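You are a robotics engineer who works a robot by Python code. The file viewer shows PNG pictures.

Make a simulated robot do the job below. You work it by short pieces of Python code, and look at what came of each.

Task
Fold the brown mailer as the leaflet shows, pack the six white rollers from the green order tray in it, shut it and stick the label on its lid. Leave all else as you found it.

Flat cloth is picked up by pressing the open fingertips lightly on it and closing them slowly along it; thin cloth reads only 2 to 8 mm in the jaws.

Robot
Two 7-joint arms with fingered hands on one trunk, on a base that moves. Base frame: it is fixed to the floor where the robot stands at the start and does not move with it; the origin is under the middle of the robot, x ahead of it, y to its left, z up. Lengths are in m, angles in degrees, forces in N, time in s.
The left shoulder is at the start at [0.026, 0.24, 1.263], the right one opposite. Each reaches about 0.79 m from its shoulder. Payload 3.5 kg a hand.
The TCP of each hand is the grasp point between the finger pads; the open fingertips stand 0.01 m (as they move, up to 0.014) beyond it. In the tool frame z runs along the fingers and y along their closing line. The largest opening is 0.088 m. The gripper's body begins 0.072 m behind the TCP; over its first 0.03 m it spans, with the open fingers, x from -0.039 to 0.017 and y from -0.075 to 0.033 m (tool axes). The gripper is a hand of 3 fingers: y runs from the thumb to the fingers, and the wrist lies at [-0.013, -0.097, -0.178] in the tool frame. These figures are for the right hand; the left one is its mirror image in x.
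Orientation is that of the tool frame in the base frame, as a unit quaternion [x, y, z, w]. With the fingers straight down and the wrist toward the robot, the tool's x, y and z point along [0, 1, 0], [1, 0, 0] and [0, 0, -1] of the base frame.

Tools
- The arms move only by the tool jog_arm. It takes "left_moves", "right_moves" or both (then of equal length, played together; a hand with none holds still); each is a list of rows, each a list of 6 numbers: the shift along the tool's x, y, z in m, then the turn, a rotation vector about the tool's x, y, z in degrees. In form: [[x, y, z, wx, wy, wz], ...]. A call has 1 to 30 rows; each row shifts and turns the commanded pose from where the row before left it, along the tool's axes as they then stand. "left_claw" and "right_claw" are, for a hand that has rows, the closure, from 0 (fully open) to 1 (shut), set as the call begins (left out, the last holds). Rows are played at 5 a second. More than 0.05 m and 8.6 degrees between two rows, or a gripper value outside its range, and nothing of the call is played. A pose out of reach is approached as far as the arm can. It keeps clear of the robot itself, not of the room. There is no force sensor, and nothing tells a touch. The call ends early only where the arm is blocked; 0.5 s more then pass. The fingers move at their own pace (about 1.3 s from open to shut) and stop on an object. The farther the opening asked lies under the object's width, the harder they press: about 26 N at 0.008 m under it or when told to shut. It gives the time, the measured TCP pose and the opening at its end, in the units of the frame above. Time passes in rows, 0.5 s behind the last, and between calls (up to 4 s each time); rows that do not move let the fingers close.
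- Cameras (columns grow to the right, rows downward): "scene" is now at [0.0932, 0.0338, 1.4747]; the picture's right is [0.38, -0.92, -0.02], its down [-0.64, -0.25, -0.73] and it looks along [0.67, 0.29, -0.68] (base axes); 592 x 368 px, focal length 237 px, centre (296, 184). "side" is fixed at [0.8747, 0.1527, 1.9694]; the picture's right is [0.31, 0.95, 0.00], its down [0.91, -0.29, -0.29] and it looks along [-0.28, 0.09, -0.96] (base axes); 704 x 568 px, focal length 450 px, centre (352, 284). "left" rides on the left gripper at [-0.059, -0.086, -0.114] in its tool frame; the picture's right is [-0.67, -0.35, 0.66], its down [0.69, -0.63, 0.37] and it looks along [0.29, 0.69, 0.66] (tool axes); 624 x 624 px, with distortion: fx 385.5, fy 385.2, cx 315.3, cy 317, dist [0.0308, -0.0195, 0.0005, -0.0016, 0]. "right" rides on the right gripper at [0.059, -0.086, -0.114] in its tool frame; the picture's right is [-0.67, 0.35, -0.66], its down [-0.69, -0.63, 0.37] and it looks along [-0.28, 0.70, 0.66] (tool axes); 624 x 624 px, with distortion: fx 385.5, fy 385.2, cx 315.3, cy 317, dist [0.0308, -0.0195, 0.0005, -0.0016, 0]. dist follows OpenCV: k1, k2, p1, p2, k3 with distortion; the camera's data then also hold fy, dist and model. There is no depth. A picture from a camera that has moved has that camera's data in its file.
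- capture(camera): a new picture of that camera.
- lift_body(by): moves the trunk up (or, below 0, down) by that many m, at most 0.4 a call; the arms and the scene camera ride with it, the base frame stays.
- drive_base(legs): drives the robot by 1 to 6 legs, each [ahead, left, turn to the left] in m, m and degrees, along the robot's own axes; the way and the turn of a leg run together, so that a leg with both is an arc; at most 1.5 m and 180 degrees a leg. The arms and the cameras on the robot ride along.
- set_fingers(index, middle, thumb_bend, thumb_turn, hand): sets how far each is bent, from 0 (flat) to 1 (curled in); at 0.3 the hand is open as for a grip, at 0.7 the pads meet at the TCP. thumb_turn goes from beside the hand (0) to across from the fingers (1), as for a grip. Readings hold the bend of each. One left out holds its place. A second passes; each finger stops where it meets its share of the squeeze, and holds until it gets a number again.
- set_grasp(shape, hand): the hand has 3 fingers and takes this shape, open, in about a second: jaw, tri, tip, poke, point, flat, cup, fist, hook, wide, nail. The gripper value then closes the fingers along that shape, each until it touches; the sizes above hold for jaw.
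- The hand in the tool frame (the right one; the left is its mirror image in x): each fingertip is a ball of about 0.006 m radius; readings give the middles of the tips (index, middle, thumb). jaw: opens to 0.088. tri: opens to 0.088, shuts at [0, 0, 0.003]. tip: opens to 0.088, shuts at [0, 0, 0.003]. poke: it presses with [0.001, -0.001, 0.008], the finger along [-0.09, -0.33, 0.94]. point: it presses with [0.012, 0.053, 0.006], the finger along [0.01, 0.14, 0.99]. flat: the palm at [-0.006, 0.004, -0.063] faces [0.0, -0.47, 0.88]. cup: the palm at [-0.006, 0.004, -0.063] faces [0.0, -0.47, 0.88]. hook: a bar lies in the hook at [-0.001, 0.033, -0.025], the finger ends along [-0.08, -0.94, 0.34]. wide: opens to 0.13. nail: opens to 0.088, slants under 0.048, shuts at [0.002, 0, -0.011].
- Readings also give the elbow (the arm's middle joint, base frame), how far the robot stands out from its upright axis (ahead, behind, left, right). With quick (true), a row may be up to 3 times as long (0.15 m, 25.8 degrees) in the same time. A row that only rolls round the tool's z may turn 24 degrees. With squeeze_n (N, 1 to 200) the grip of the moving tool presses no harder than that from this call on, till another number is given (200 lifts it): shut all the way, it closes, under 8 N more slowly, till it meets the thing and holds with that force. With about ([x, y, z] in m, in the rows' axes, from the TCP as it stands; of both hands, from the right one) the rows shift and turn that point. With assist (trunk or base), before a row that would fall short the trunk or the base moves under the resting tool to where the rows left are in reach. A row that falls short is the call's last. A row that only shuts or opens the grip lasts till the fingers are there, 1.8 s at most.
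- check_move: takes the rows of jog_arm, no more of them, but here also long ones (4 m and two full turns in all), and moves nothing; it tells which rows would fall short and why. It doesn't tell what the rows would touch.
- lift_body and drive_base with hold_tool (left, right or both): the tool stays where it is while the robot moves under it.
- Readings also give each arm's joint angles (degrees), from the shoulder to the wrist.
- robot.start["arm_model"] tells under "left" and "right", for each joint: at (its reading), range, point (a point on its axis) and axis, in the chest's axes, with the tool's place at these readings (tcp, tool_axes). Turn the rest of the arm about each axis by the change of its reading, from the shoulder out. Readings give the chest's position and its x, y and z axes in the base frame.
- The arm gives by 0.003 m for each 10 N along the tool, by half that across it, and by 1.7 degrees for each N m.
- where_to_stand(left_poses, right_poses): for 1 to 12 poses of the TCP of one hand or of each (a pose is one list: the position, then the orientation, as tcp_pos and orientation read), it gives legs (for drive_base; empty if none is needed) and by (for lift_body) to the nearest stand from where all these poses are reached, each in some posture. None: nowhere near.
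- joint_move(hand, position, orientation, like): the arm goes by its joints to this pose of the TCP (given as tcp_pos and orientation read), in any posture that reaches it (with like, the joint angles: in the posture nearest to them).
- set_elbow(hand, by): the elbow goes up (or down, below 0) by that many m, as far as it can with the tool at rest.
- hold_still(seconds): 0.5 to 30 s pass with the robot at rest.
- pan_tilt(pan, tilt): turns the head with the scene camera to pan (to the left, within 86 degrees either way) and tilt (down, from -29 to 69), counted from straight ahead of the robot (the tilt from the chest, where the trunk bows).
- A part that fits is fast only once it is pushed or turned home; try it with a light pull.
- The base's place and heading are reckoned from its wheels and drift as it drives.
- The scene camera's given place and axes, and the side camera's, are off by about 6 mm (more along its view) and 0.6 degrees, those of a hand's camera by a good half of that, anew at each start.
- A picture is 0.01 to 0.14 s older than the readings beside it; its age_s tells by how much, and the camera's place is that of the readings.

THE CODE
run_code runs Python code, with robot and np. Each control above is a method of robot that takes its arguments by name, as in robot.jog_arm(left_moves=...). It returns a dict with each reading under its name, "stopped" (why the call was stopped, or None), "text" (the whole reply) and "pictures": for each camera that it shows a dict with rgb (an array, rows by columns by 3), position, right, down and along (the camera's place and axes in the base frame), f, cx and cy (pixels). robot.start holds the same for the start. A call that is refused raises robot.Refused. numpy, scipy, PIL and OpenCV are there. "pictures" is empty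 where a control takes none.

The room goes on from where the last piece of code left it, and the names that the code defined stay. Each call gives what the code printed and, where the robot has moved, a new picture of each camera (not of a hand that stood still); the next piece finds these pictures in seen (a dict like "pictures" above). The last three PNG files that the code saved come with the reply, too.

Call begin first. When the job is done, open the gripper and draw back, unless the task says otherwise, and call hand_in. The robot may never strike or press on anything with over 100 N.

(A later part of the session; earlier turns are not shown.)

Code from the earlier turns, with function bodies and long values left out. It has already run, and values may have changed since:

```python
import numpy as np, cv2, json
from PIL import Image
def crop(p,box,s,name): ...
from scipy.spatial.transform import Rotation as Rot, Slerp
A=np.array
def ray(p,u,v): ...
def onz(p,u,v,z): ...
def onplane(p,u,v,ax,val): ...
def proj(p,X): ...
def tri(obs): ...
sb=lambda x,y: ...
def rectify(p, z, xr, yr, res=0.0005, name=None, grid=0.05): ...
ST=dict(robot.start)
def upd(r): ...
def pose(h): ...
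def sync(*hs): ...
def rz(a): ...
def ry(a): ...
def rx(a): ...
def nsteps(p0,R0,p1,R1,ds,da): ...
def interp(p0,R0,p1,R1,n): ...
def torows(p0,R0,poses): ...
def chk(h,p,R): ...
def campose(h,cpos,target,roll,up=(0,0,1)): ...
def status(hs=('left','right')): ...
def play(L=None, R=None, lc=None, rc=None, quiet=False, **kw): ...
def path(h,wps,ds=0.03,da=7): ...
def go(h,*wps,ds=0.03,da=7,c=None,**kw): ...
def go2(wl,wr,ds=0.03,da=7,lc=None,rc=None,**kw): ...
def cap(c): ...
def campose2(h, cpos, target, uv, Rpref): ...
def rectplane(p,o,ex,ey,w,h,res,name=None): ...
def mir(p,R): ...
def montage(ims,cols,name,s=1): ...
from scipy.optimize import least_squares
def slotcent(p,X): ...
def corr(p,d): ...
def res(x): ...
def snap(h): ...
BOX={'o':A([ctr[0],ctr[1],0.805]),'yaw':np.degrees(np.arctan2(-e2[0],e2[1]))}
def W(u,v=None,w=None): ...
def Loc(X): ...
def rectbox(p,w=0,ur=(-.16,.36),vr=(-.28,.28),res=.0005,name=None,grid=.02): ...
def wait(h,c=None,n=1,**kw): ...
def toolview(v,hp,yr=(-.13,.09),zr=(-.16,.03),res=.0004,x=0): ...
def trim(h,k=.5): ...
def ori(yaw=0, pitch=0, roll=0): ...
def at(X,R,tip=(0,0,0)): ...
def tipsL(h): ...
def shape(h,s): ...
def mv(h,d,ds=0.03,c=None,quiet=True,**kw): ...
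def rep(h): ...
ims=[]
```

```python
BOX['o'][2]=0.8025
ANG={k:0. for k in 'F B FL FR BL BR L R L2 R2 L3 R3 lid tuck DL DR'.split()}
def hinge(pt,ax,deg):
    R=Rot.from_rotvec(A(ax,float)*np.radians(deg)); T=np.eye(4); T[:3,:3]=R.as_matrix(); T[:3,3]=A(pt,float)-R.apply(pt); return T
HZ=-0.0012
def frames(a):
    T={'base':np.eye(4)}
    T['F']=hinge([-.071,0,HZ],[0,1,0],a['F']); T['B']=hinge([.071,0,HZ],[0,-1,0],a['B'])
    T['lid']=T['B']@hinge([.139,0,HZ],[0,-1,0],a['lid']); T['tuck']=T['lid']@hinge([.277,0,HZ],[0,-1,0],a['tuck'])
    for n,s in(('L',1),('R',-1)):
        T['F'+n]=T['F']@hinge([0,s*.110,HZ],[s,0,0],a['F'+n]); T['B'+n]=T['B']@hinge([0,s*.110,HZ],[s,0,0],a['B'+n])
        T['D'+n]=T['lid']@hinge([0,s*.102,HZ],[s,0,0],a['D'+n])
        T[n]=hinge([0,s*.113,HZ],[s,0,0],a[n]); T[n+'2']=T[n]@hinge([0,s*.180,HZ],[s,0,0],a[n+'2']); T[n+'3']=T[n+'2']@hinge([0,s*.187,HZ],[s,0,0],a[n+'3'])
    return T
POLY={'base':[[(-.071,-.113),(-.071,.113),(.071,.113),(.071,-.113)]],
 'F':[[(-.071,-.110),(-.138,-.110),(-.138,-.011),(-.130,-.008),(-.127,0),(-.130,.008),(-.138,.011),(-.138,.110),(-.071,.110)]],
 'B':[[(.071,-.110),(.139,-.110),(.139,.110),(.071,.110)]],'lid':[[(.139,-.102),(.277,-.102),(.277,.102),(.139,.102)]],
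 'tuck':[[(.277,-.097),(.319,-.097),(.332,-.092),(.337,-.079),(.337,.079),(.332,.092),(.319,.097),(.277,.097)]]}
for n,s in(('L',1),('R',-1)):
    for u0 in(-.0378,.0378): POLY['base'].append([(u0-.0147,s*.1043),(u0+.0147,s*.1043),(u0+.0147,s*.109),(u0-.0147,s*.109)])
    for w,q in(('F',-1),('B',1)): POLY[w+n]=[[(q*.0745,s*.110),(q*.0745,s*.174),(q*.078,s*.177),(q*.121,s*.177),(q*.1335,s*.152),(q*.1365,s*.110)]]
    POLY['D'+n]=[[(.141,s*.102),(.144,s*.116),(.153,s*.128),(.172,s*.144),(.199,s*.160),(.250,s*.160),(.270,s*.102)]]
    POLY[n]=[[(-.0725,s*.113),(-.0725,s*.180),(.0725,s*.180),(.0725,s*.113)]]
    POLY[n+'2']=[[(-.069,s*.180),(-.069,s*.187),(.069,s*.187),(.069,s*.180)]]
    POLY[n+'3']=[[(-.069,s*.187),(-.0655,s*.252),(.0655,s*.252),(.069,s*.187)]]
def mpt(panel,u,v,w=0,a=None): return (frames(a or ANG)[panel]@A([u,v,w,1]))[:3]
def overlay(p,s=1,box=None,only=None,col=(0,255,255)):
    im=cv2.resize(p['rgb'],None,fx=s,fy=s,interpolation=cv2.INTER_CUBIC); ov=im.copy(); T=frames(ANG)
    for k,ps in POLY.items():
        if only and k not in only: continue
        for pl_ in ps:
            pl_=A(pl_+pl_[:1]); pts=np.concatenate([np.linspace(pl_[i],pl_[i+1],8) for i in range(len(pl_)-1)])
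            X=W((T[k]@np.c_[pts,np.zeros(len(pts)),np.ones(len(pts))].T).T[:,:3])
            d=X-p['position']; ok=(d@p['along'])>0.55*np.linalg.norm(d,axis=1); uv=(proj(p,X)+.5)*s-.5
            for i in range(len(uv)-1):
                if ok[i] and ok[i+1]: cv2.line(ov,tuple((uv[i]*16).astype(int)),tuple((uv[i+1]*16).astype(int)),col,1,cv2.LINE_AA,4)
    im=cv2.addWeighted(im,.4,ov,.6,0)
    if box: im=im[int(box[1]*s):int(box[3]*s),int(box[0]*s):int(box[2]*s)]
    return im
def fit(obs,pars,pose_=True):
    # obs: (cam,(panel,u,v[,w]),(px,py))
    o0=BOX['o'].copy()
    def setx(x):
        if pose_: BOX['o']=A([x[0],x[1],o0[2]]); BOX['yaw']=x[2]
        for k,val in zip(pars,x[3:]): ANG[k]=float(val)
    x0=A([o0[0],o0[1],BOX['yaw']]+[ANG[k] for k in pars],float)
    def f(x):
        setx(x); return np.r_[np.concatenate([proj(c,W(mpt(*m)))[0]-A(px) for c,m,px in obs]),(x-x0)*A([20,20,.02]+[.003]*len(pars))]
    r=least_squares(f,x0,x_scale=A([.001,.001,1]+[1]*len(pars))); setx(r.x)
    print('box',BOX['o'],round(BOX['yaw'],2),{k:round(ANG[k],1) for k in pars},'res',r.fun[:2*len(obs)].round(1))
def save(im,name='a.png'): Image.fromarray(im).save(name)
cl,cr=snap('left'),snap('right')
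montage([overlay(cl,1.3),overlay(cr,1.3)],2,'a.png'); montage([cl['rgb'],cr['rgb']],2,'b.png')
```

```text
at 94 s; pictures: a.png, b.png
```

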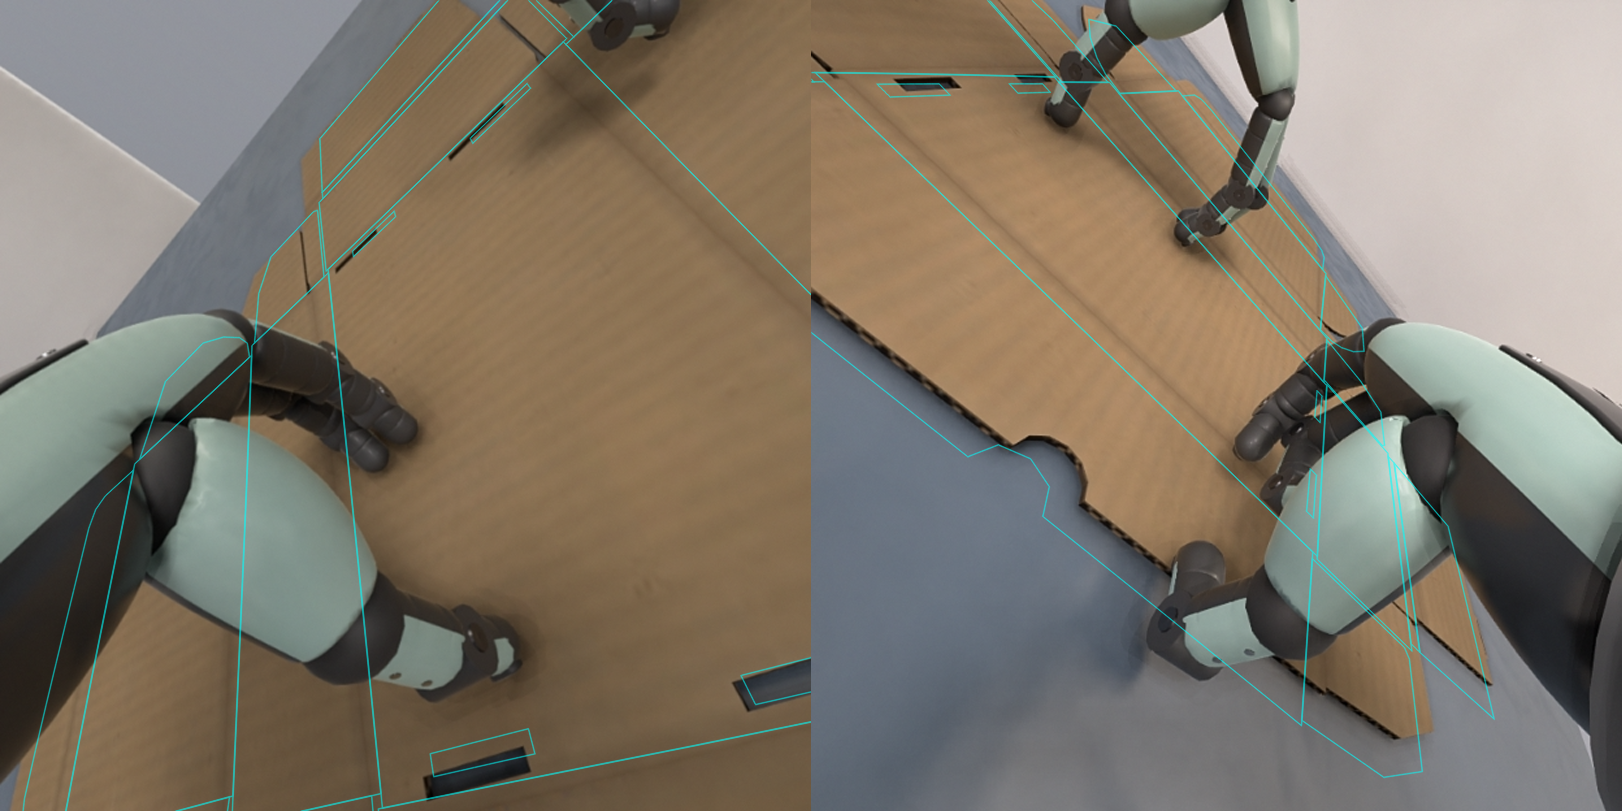

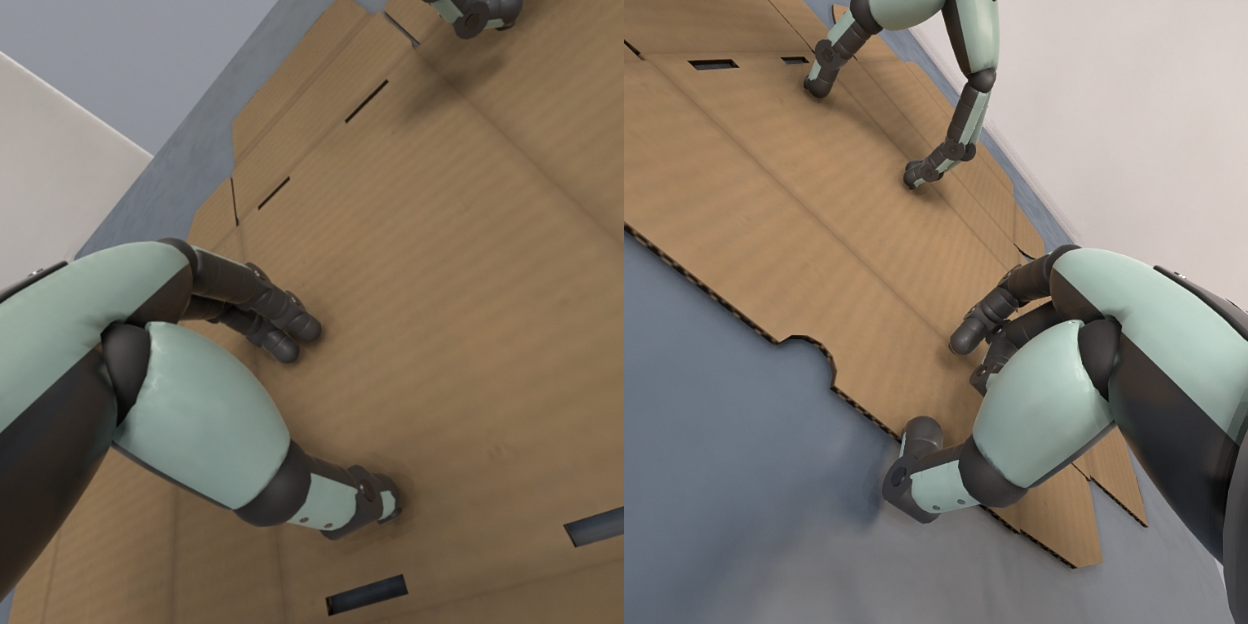

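```python
sFL,sBL,sFR,sBR=[('base',u,v) for u,v in((-.0378,.1066),(.0378,.1066),(-.0378,-.1066),(.0378,-.1066))]
nL,nR=('F',-.138,.011),('F',-.138,-.011)
fit([(cl,sFR,(367,101)),(cl,sBR,(274,193)),(cl,sBL,(367,595)),(cr,sFL,(89,64)),(cr,sBL,(171,60)),(cr,nL,(156,341)),(cr,nR,(211,385)),(cr,('FR',-.1335,-.152),(452,566))],['F'])
montage([overlay(cl,1.3),overlay(cr,1.3)],2,'a.png'); print(tipsL('right'))
```

```text
box [0.7382 0.0179 0.8025] 5.69 {'F': 4.3} res [-0.8  2.7  0.7  1.9 -1.9 -2.9 -4.2  5.7 -4.5  3.1 -1.5 -0.3 -1.5 -1.7  1.  -0.9]
[[-0.0921 -0.0444  0.0216]
 [-0.124  -0.0516  0.0448]
 [-0.1386 -0.0431  0.0132]]
at 94 s; pictures: a.png
```

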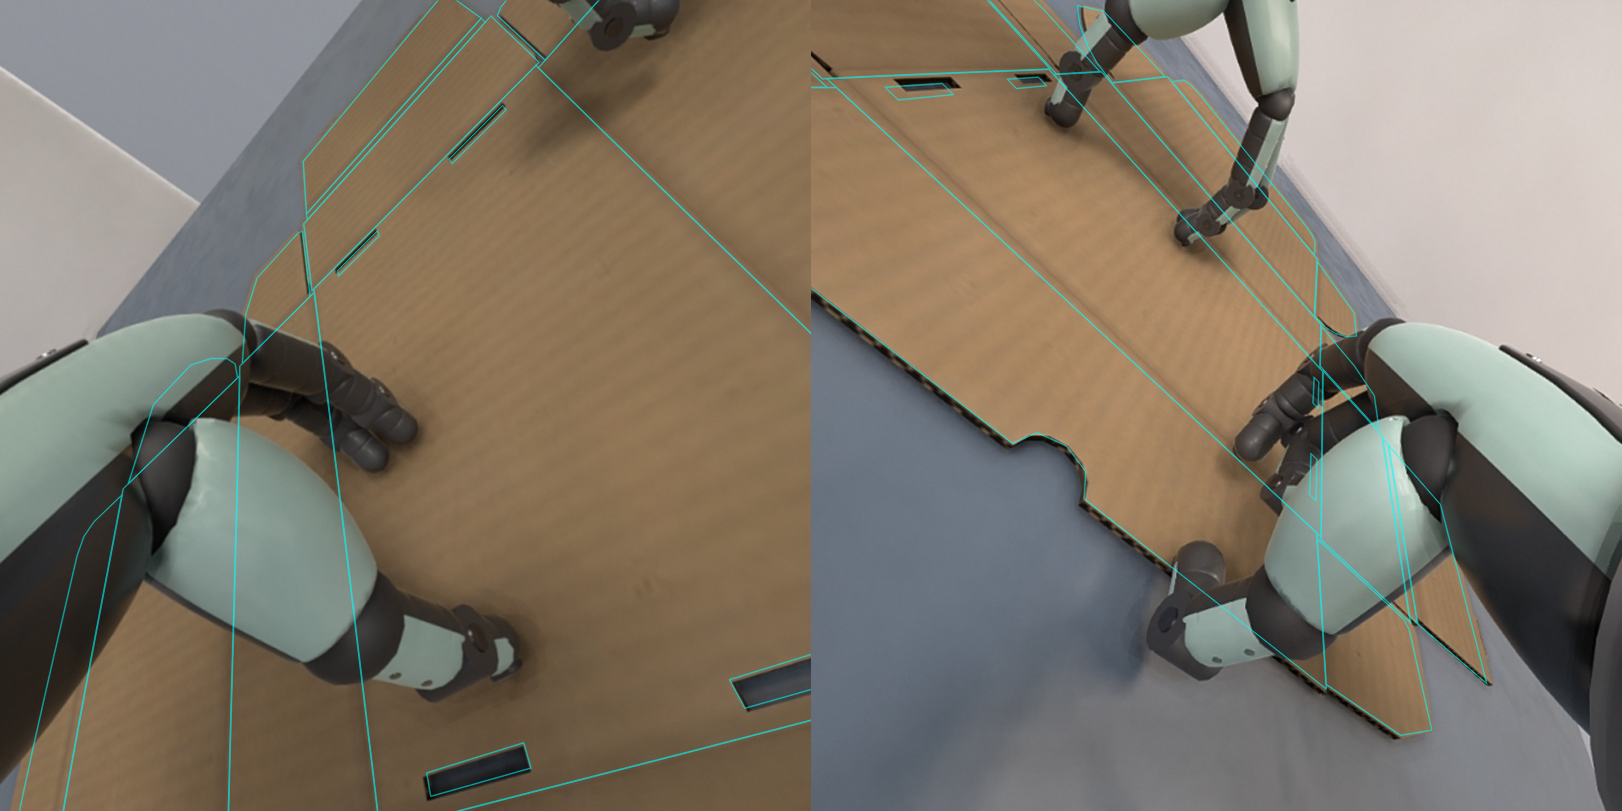

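```python
i0=snap('right'); mv('right',[-.012,0,0]); i1=snap('right'); mv('right',[0,0,-.009]); rep('right'); i2=snap('right')
l2=snap('left')
montage([i0['rgb'][150:600,0:450],i1['rgb'][150:600,0:450],i2['rgb'][150:600,0:450],overlay(i2,1,(0,150,450,600))],2,'a.png',1.6)
print(np.abs(l2['rgb'].astype(int)-cl['rgb']).mean())
montage([cl['rgb'][0:150,330:620],l2['rgb'][0:150,330:620]],1,'b.png',3)
```

```text
r cmd [-125.   -46.2   -1.2] err [ 0.4  1.7 -0.1] tips [[-102.8, -44.0, 13.3], [-134.8, -51.1, 36.5], [-149.4, -42.6, 5.0]] bend [0.62, 0.93, 0.42, 1.0]
1.6001422789283366
at 95 s; pictures: scene, right, side, a.png, b.png
```

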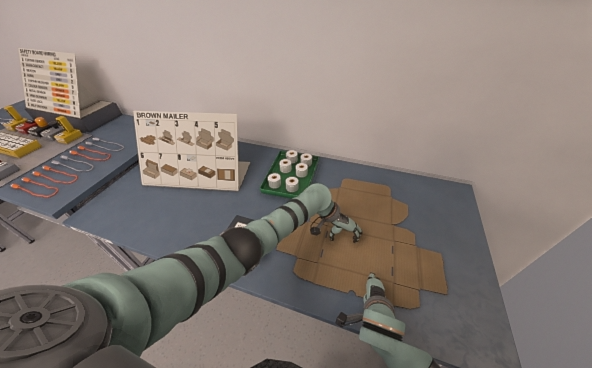

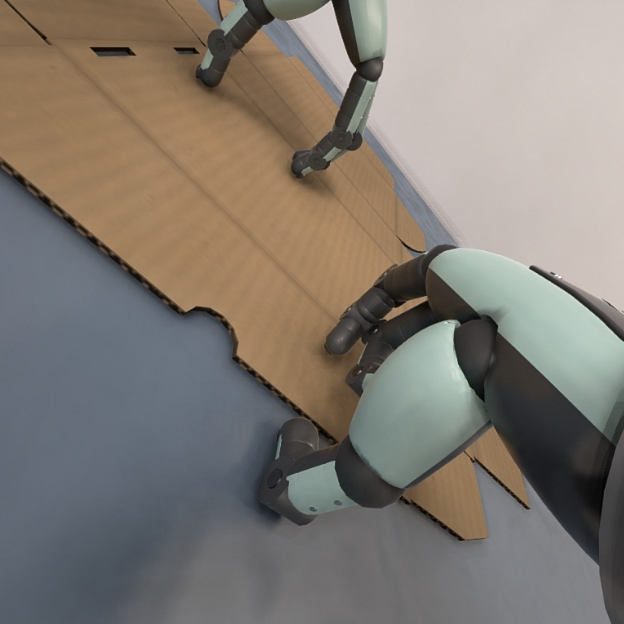

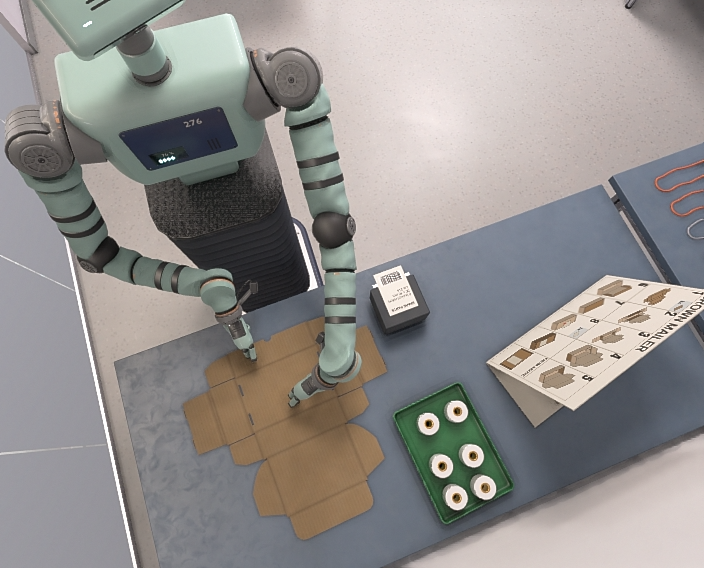

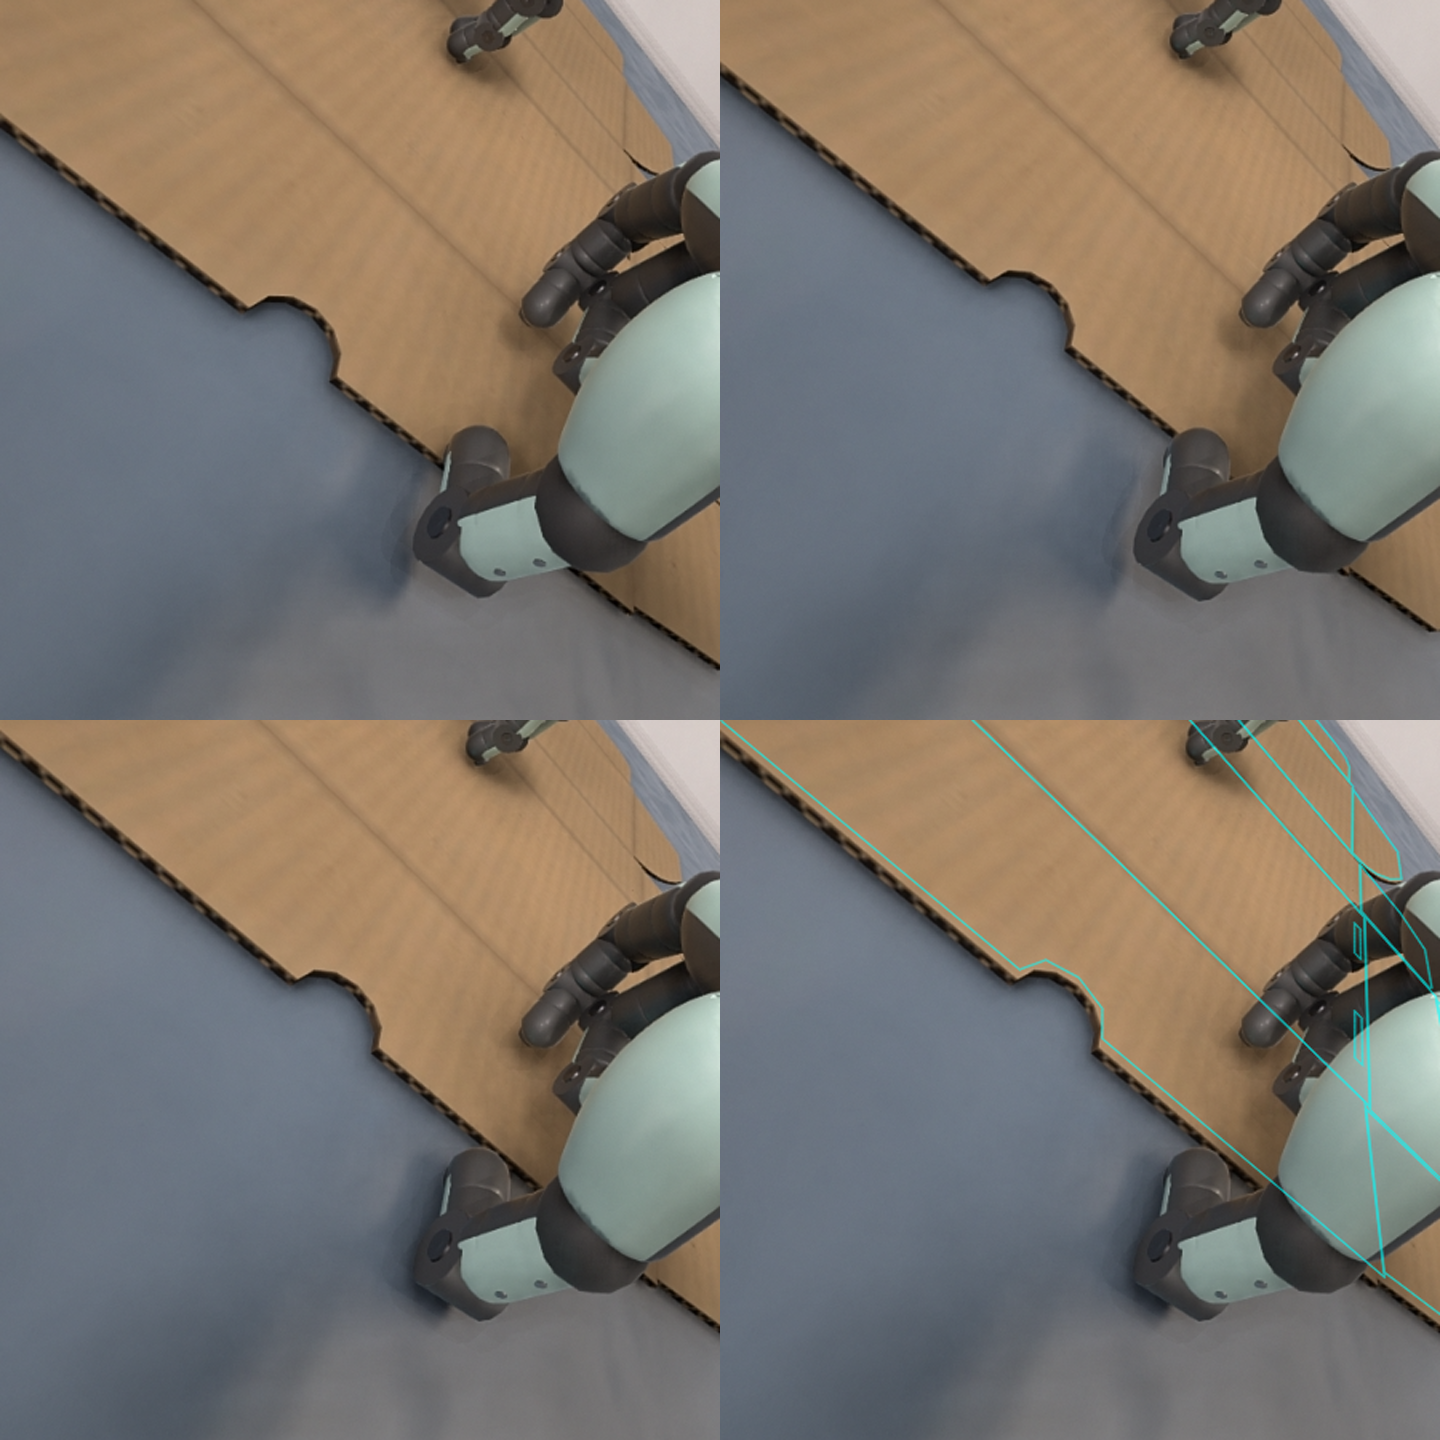

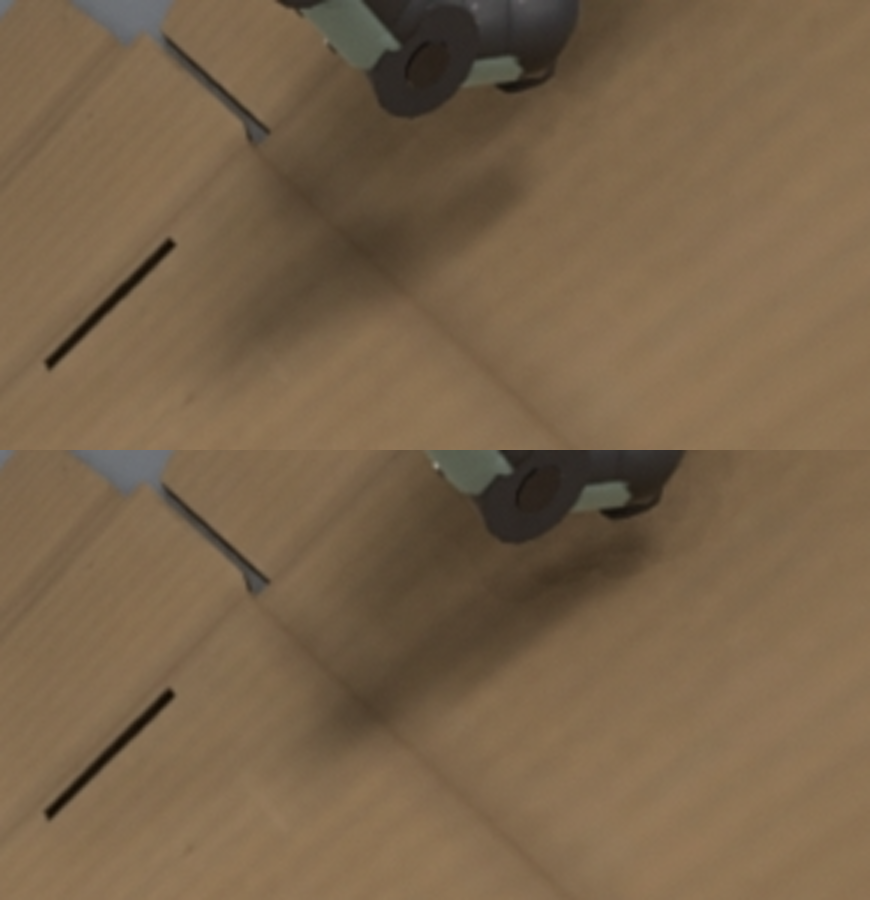

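```python
ANG['F']=0
mv('right',[0,0,.025]); wait('right',0.3,2); shape('right','jaw'); wait('right',0.3,2); print(ST['right_fingertips'])
TJ=A([0.0005,-0.037,0.003])
mv('left',[0,0,-.001])
go('right',at([-0.152,0.035,0.02],ori(0,8),TJ)); trim('right')
go('right',at([-0.152,0.035,0.0035],ori(0,8),TJ),ds=.006); rep('right')
ims=[]
for u in(-.145,-.142,-.1395):
    go('right',at([u,0.035,0.0035],ori(0,8),TJ),quiet=True); rep('right'); ims.append(snap('right')['rgb'][330:624,60:400])
for pt in(18,28,38):
    go('right',at([-.1395,0.035,0.0037],ori(0,pt),TJ),da=3,quiet=True); rep('right'); ims.append(snap('right')['rgb'][330:624,60:400])
montage(ims,3,'a.png',1.5)
```

```text
[[0.0046, 0.0368, 0.0032], [-0.0085, 0.0369, 0.0035], [0.0001, -0.0381, 0.0026]]
right p [0.6209 0.0403 0.8296] err mm [ 1.3 -0.4 -1. ] rot [-0.  -0.3 -0.2] w 0.0629 J [22.9, 4.2, -54.0, 89.7, 5.6, -85.4, 84.4]
right p [0.6205 0.0411 0.8147] err mm [0.9 0.4 0.6] rot [-0.2  0.4 -0.2] w 0.0629 J [23.0, 3.9, -54.6, 86.8, 4.7, -83.1, 84.8]
r cmd [-115.8   34.5   11.6] err [0.9 0.3 0.6] tips [[-77.9, 39.2, 13.9], [-77.8, 26.1, 13.6], [-152.3, 35.0, 4.6]] bend [0.42, 0.42, 0.41, 0.99]
r cmd [-108.8   34.5   11.6] err [-0.5  0.8 -1. ] tips [[-72.3, 39.8, 12.3], [-72.2, 26.7, 12.0], [-147.1, 36.0, 3.5]] bend [0.42, 0.42, 0.41, 0.99]
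r cmd [-105.8   34.5   11.6] err [0.1 1.4 0.7] tips [[-68.8, 40.4, 14.2], [-68.7, 27.3, 13.9], [-141.9, 36.5, 5.6]] bend [0.42, 0.42, 0.44, 0.99]
r cmd [-103.3   34.5   11.6] err [0.3 1.4 1. ] tips [[-66.1, 40.5, 14.5], [-65.9, 27.4, 14.2], [-139.2, 36.6, 5.9]] bend [0.42, 0.42, 0.43, 0.99]
r cmd [-105.2   34.5   18. ] err [-1.1  0.8  0.9] tips [[-70.3, 39.9, 27.0], [-70.1, 26.8, 26.7], [-140.9, 35.8, 6.1]] bend [0.42, 0.42, 0.43, 0.99]
r cmd [-108.2   34.5   23.7] err [-1.6  1.   0.7] tips [[-75.8, 40.2, 38.7], [-75.5, 27.1, 38.5], [-141.6, 36.0, 5.8]] bend [0.42, 0.42, 0.43, 0.99]
r cmd [-112.2   34.5   28.8] err [-1.3  1.   1.2] tips [[-82.3, 40.0, 49.9], [-82.1, 26.9, 49.7], [-141.6, 36.1, 6.2]] bend [0.42, 0.42, 0.43, 0.99]
at 107 s; pictures: scene, right, side, a.png
```

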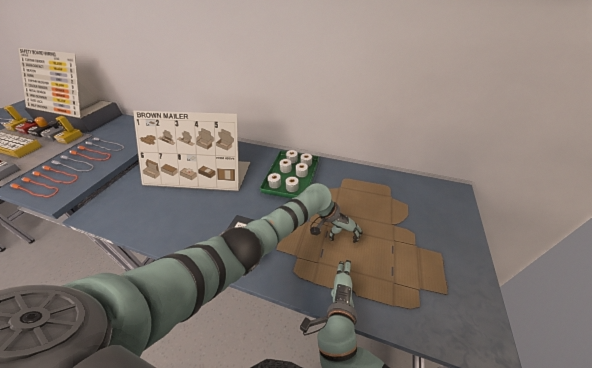

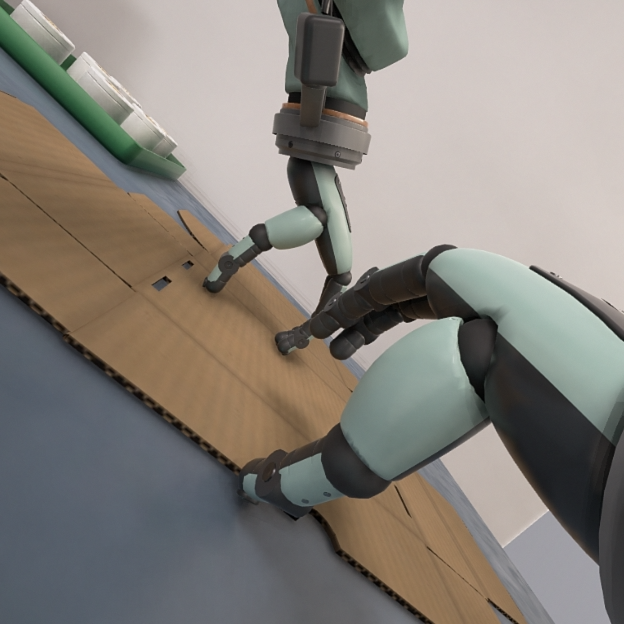

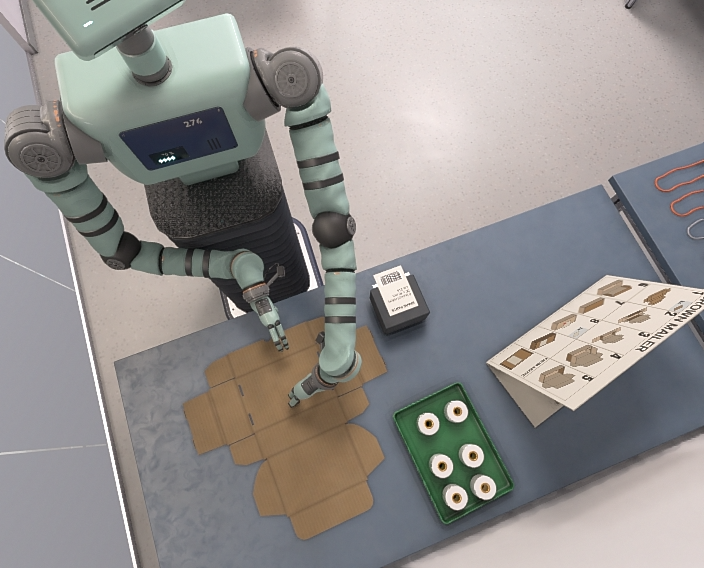

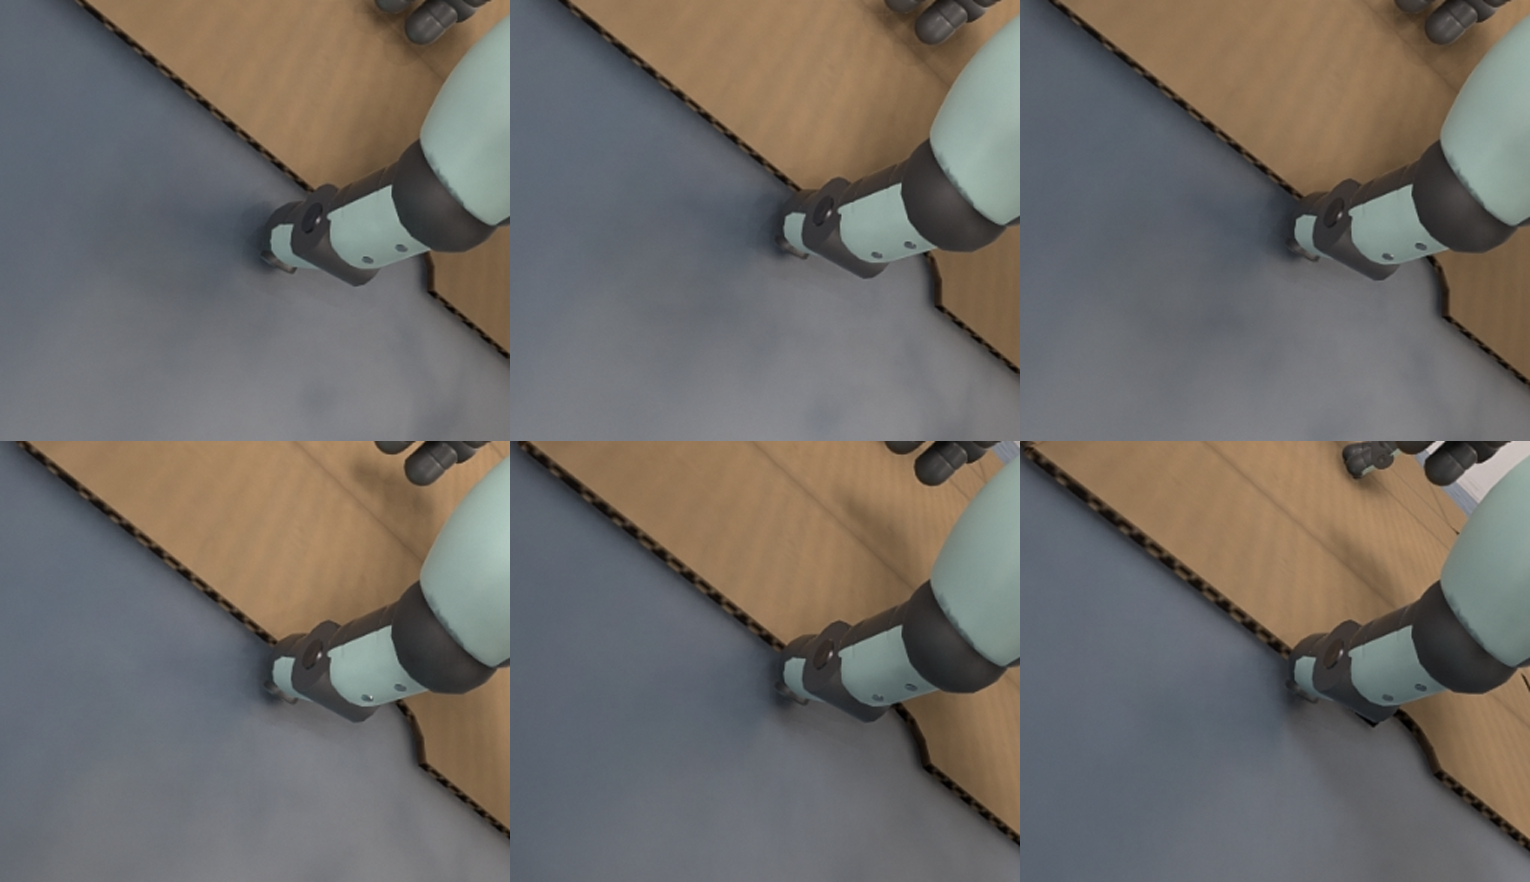

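```python
ims=[];ims2=[]
for i in range(4):
    if i: mv('right',[.0015,0,0]); rep('right'); print(ST['right_fingertips'][2])
    ims.append(snap('right')['rgb'][380:580,130:380]); ims2.append(snap('left')['rgb'][0:150,300:500])
montage(ims,2,'a.png',2.6); montage(ims2,2,'b.png',3)
```

```text
r cmd [-110.7   34.5   28.8] err [-1.5  1.3  1.4] tips [[-81.1, 40.4, 50.1], [-80.8, 27.3, 49.9], [-140.3, 36.5, 6.4]] bend [0.42, 0.42, 0.43, 0.99]
[0.0006, -0.0368, 0.0017]
r cmd [-109.2   34.5   28.8] err [-1.5  0.8  2.8] tips [[-79.5, 39.9, 51.5], [-79.2, 26.8, 51.3], [-138.2, 35.0, 6.0]] bend [0.42, 0.42, 0.39, 0.99]
[-0.0003, -0.0374, 0.0035]
r cmd [-107.7   34.5   28.8] err [-1.  2.  2.] tips [[-77.5, 41.0, 50.6], [-77.3, 27.9, 50.4], [-137.3, 36.8, 6.3]] bend [0.42, 0.42, 0.42, 0.99]
[0.0002, -0.0376, 0.0021]
at 109 s; pictures: scene, right, side, a.png, b.png
```

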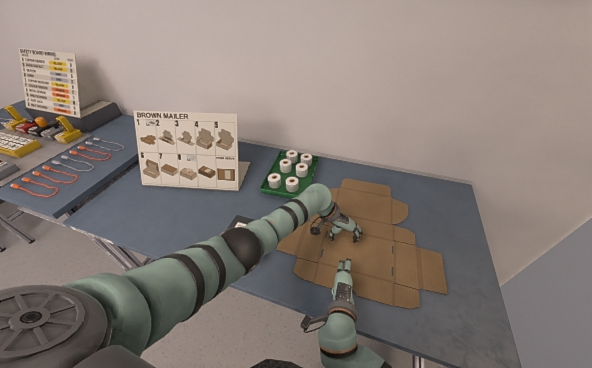

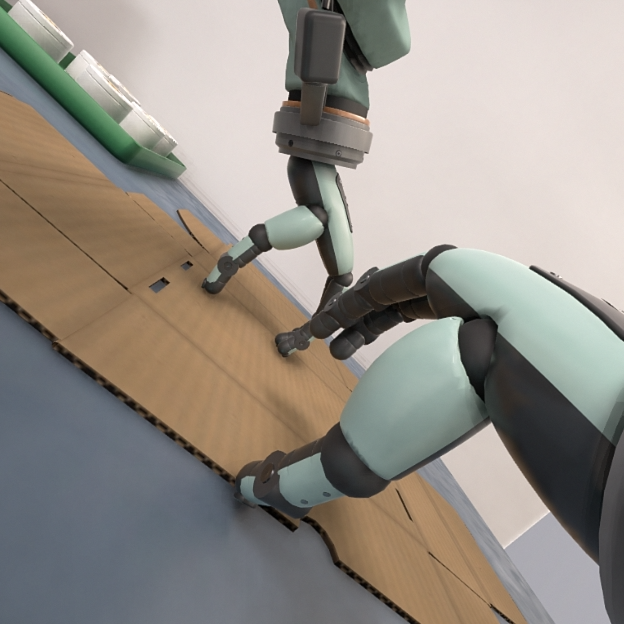

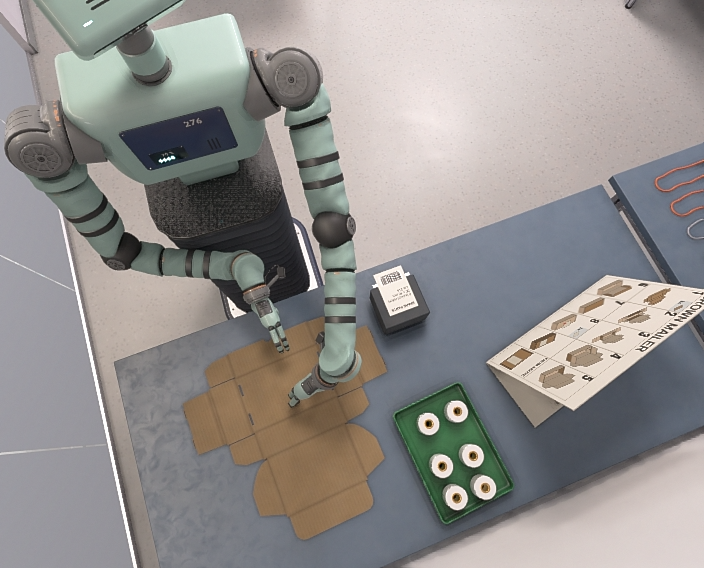

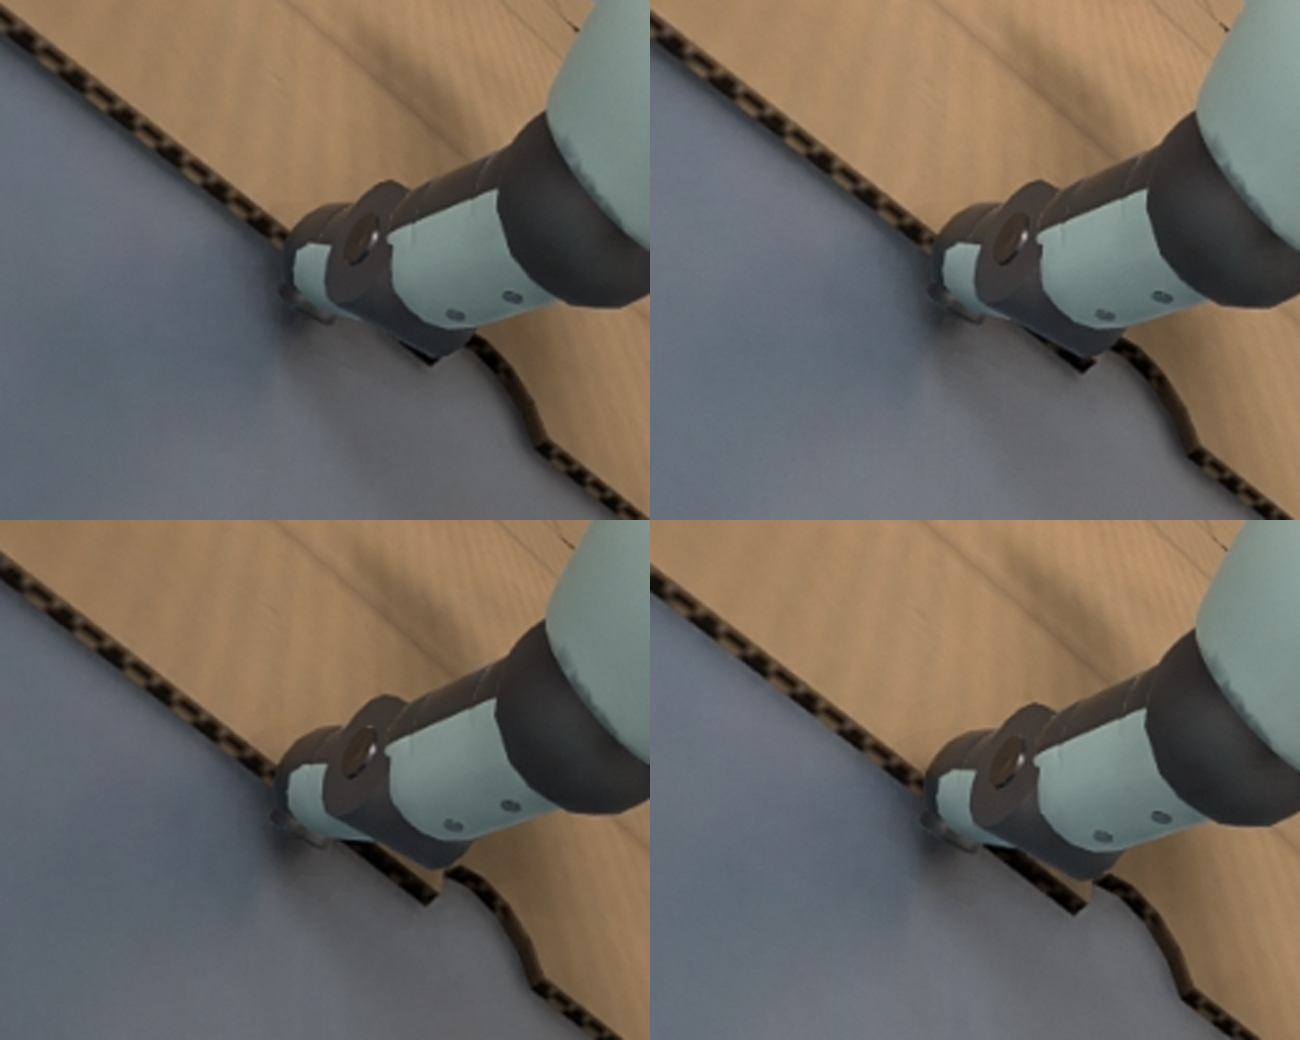

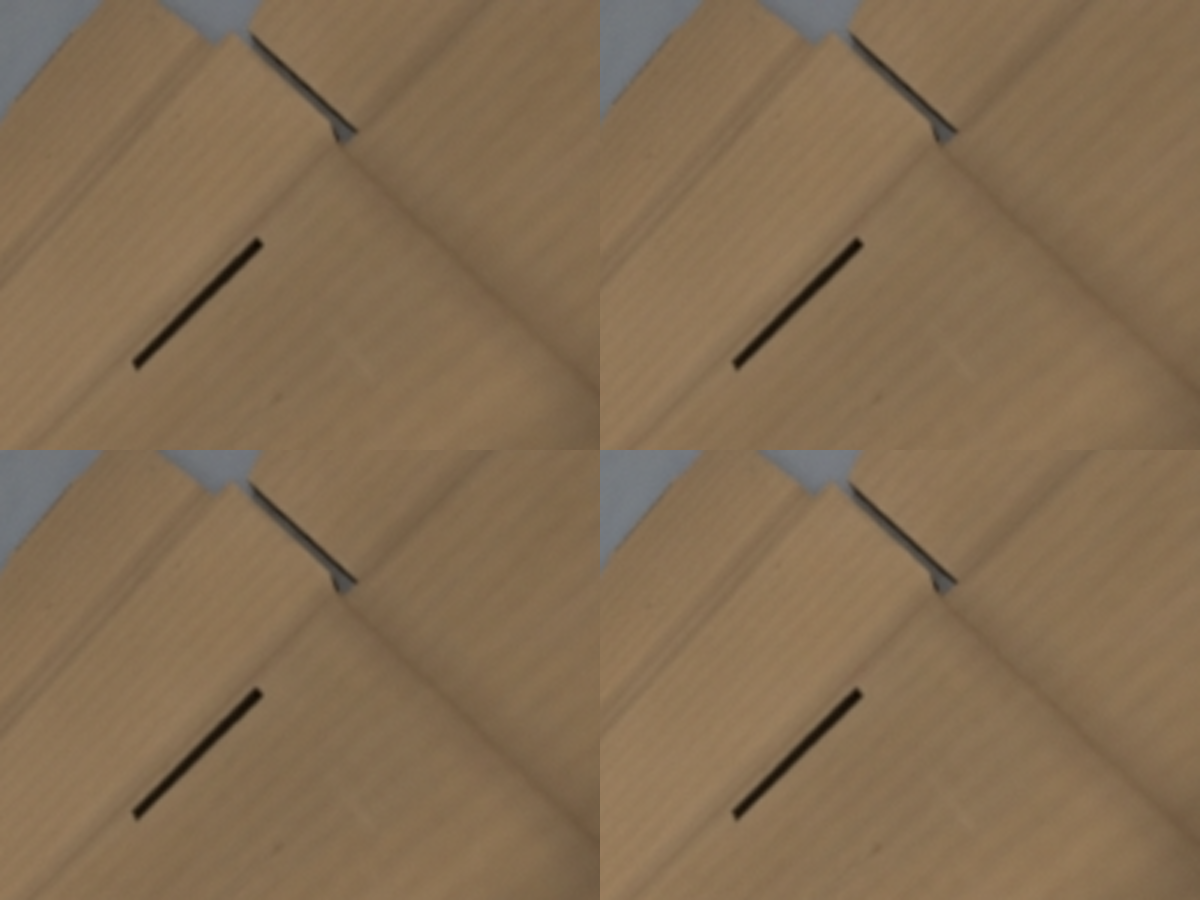

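```python
ims=[];ims2=[]
for d in([.002,0,0.001],[.0003,0,.002],[.0003,0,.002],[.0003,0,.002]):
    mv('right',d); rep('right'); print(ST['right_fingertips'][2])
    ims.append(snap('right')['rgb'][380:580,130:380]); ims2.append(snap('left')['rgb'][0:150,300:500])
montage(ims,2,'a.png',2.6); montage(ims2,2,'b.png',3)
```

```text
r cmd [-105.7   34.5   29.8] err [-0.4  0.7  1.3] tips [[-74.9, 39.8, 51.0], [-74.6, 26.7, 50.8], [-135.8, 35.1, 5.9]] bend [0.42, 0.42, 0.41, 0.99]
[-0.0002, -0.0389, 0.0019]
r cmd [-105.4   34.5   31.8] err [-0.2  1.1  0.5] tips [[-74.5, 40.1, 52.2], [-74.2, 27.0, 52.0], [-136.4, 36.1, 6.3]] bend [0.42, 0.42, 0.4, 0.99]
[0.0005, -0.0403, 0.0019]
r cmd [-105.1   34.5   33.8] err [-1.7  0.2  1.1] tips [[-75.7, 39.3, 54.8], [-75.4, 26.2, 54.6], [-136.5, 35.1, 9.4]] bend [0.42, 0.42, 0.41, 0.99]
[0.0003, -0.0391, 0.0021]
r cmd [-104.8   34.5   35.8] err [-2.6  0.3  0.9] tips [[-76.2, 39.3, 56.5], [-75.9, 26.2, 56.3], [-137.2, 35.1, 11.3]] bend [0.42, 0.42, 0.42, 0.99]
[0.0003, -0.0391, 0.0021]
at 111 s; pictures: scene, right, side, a.png, b.png
```

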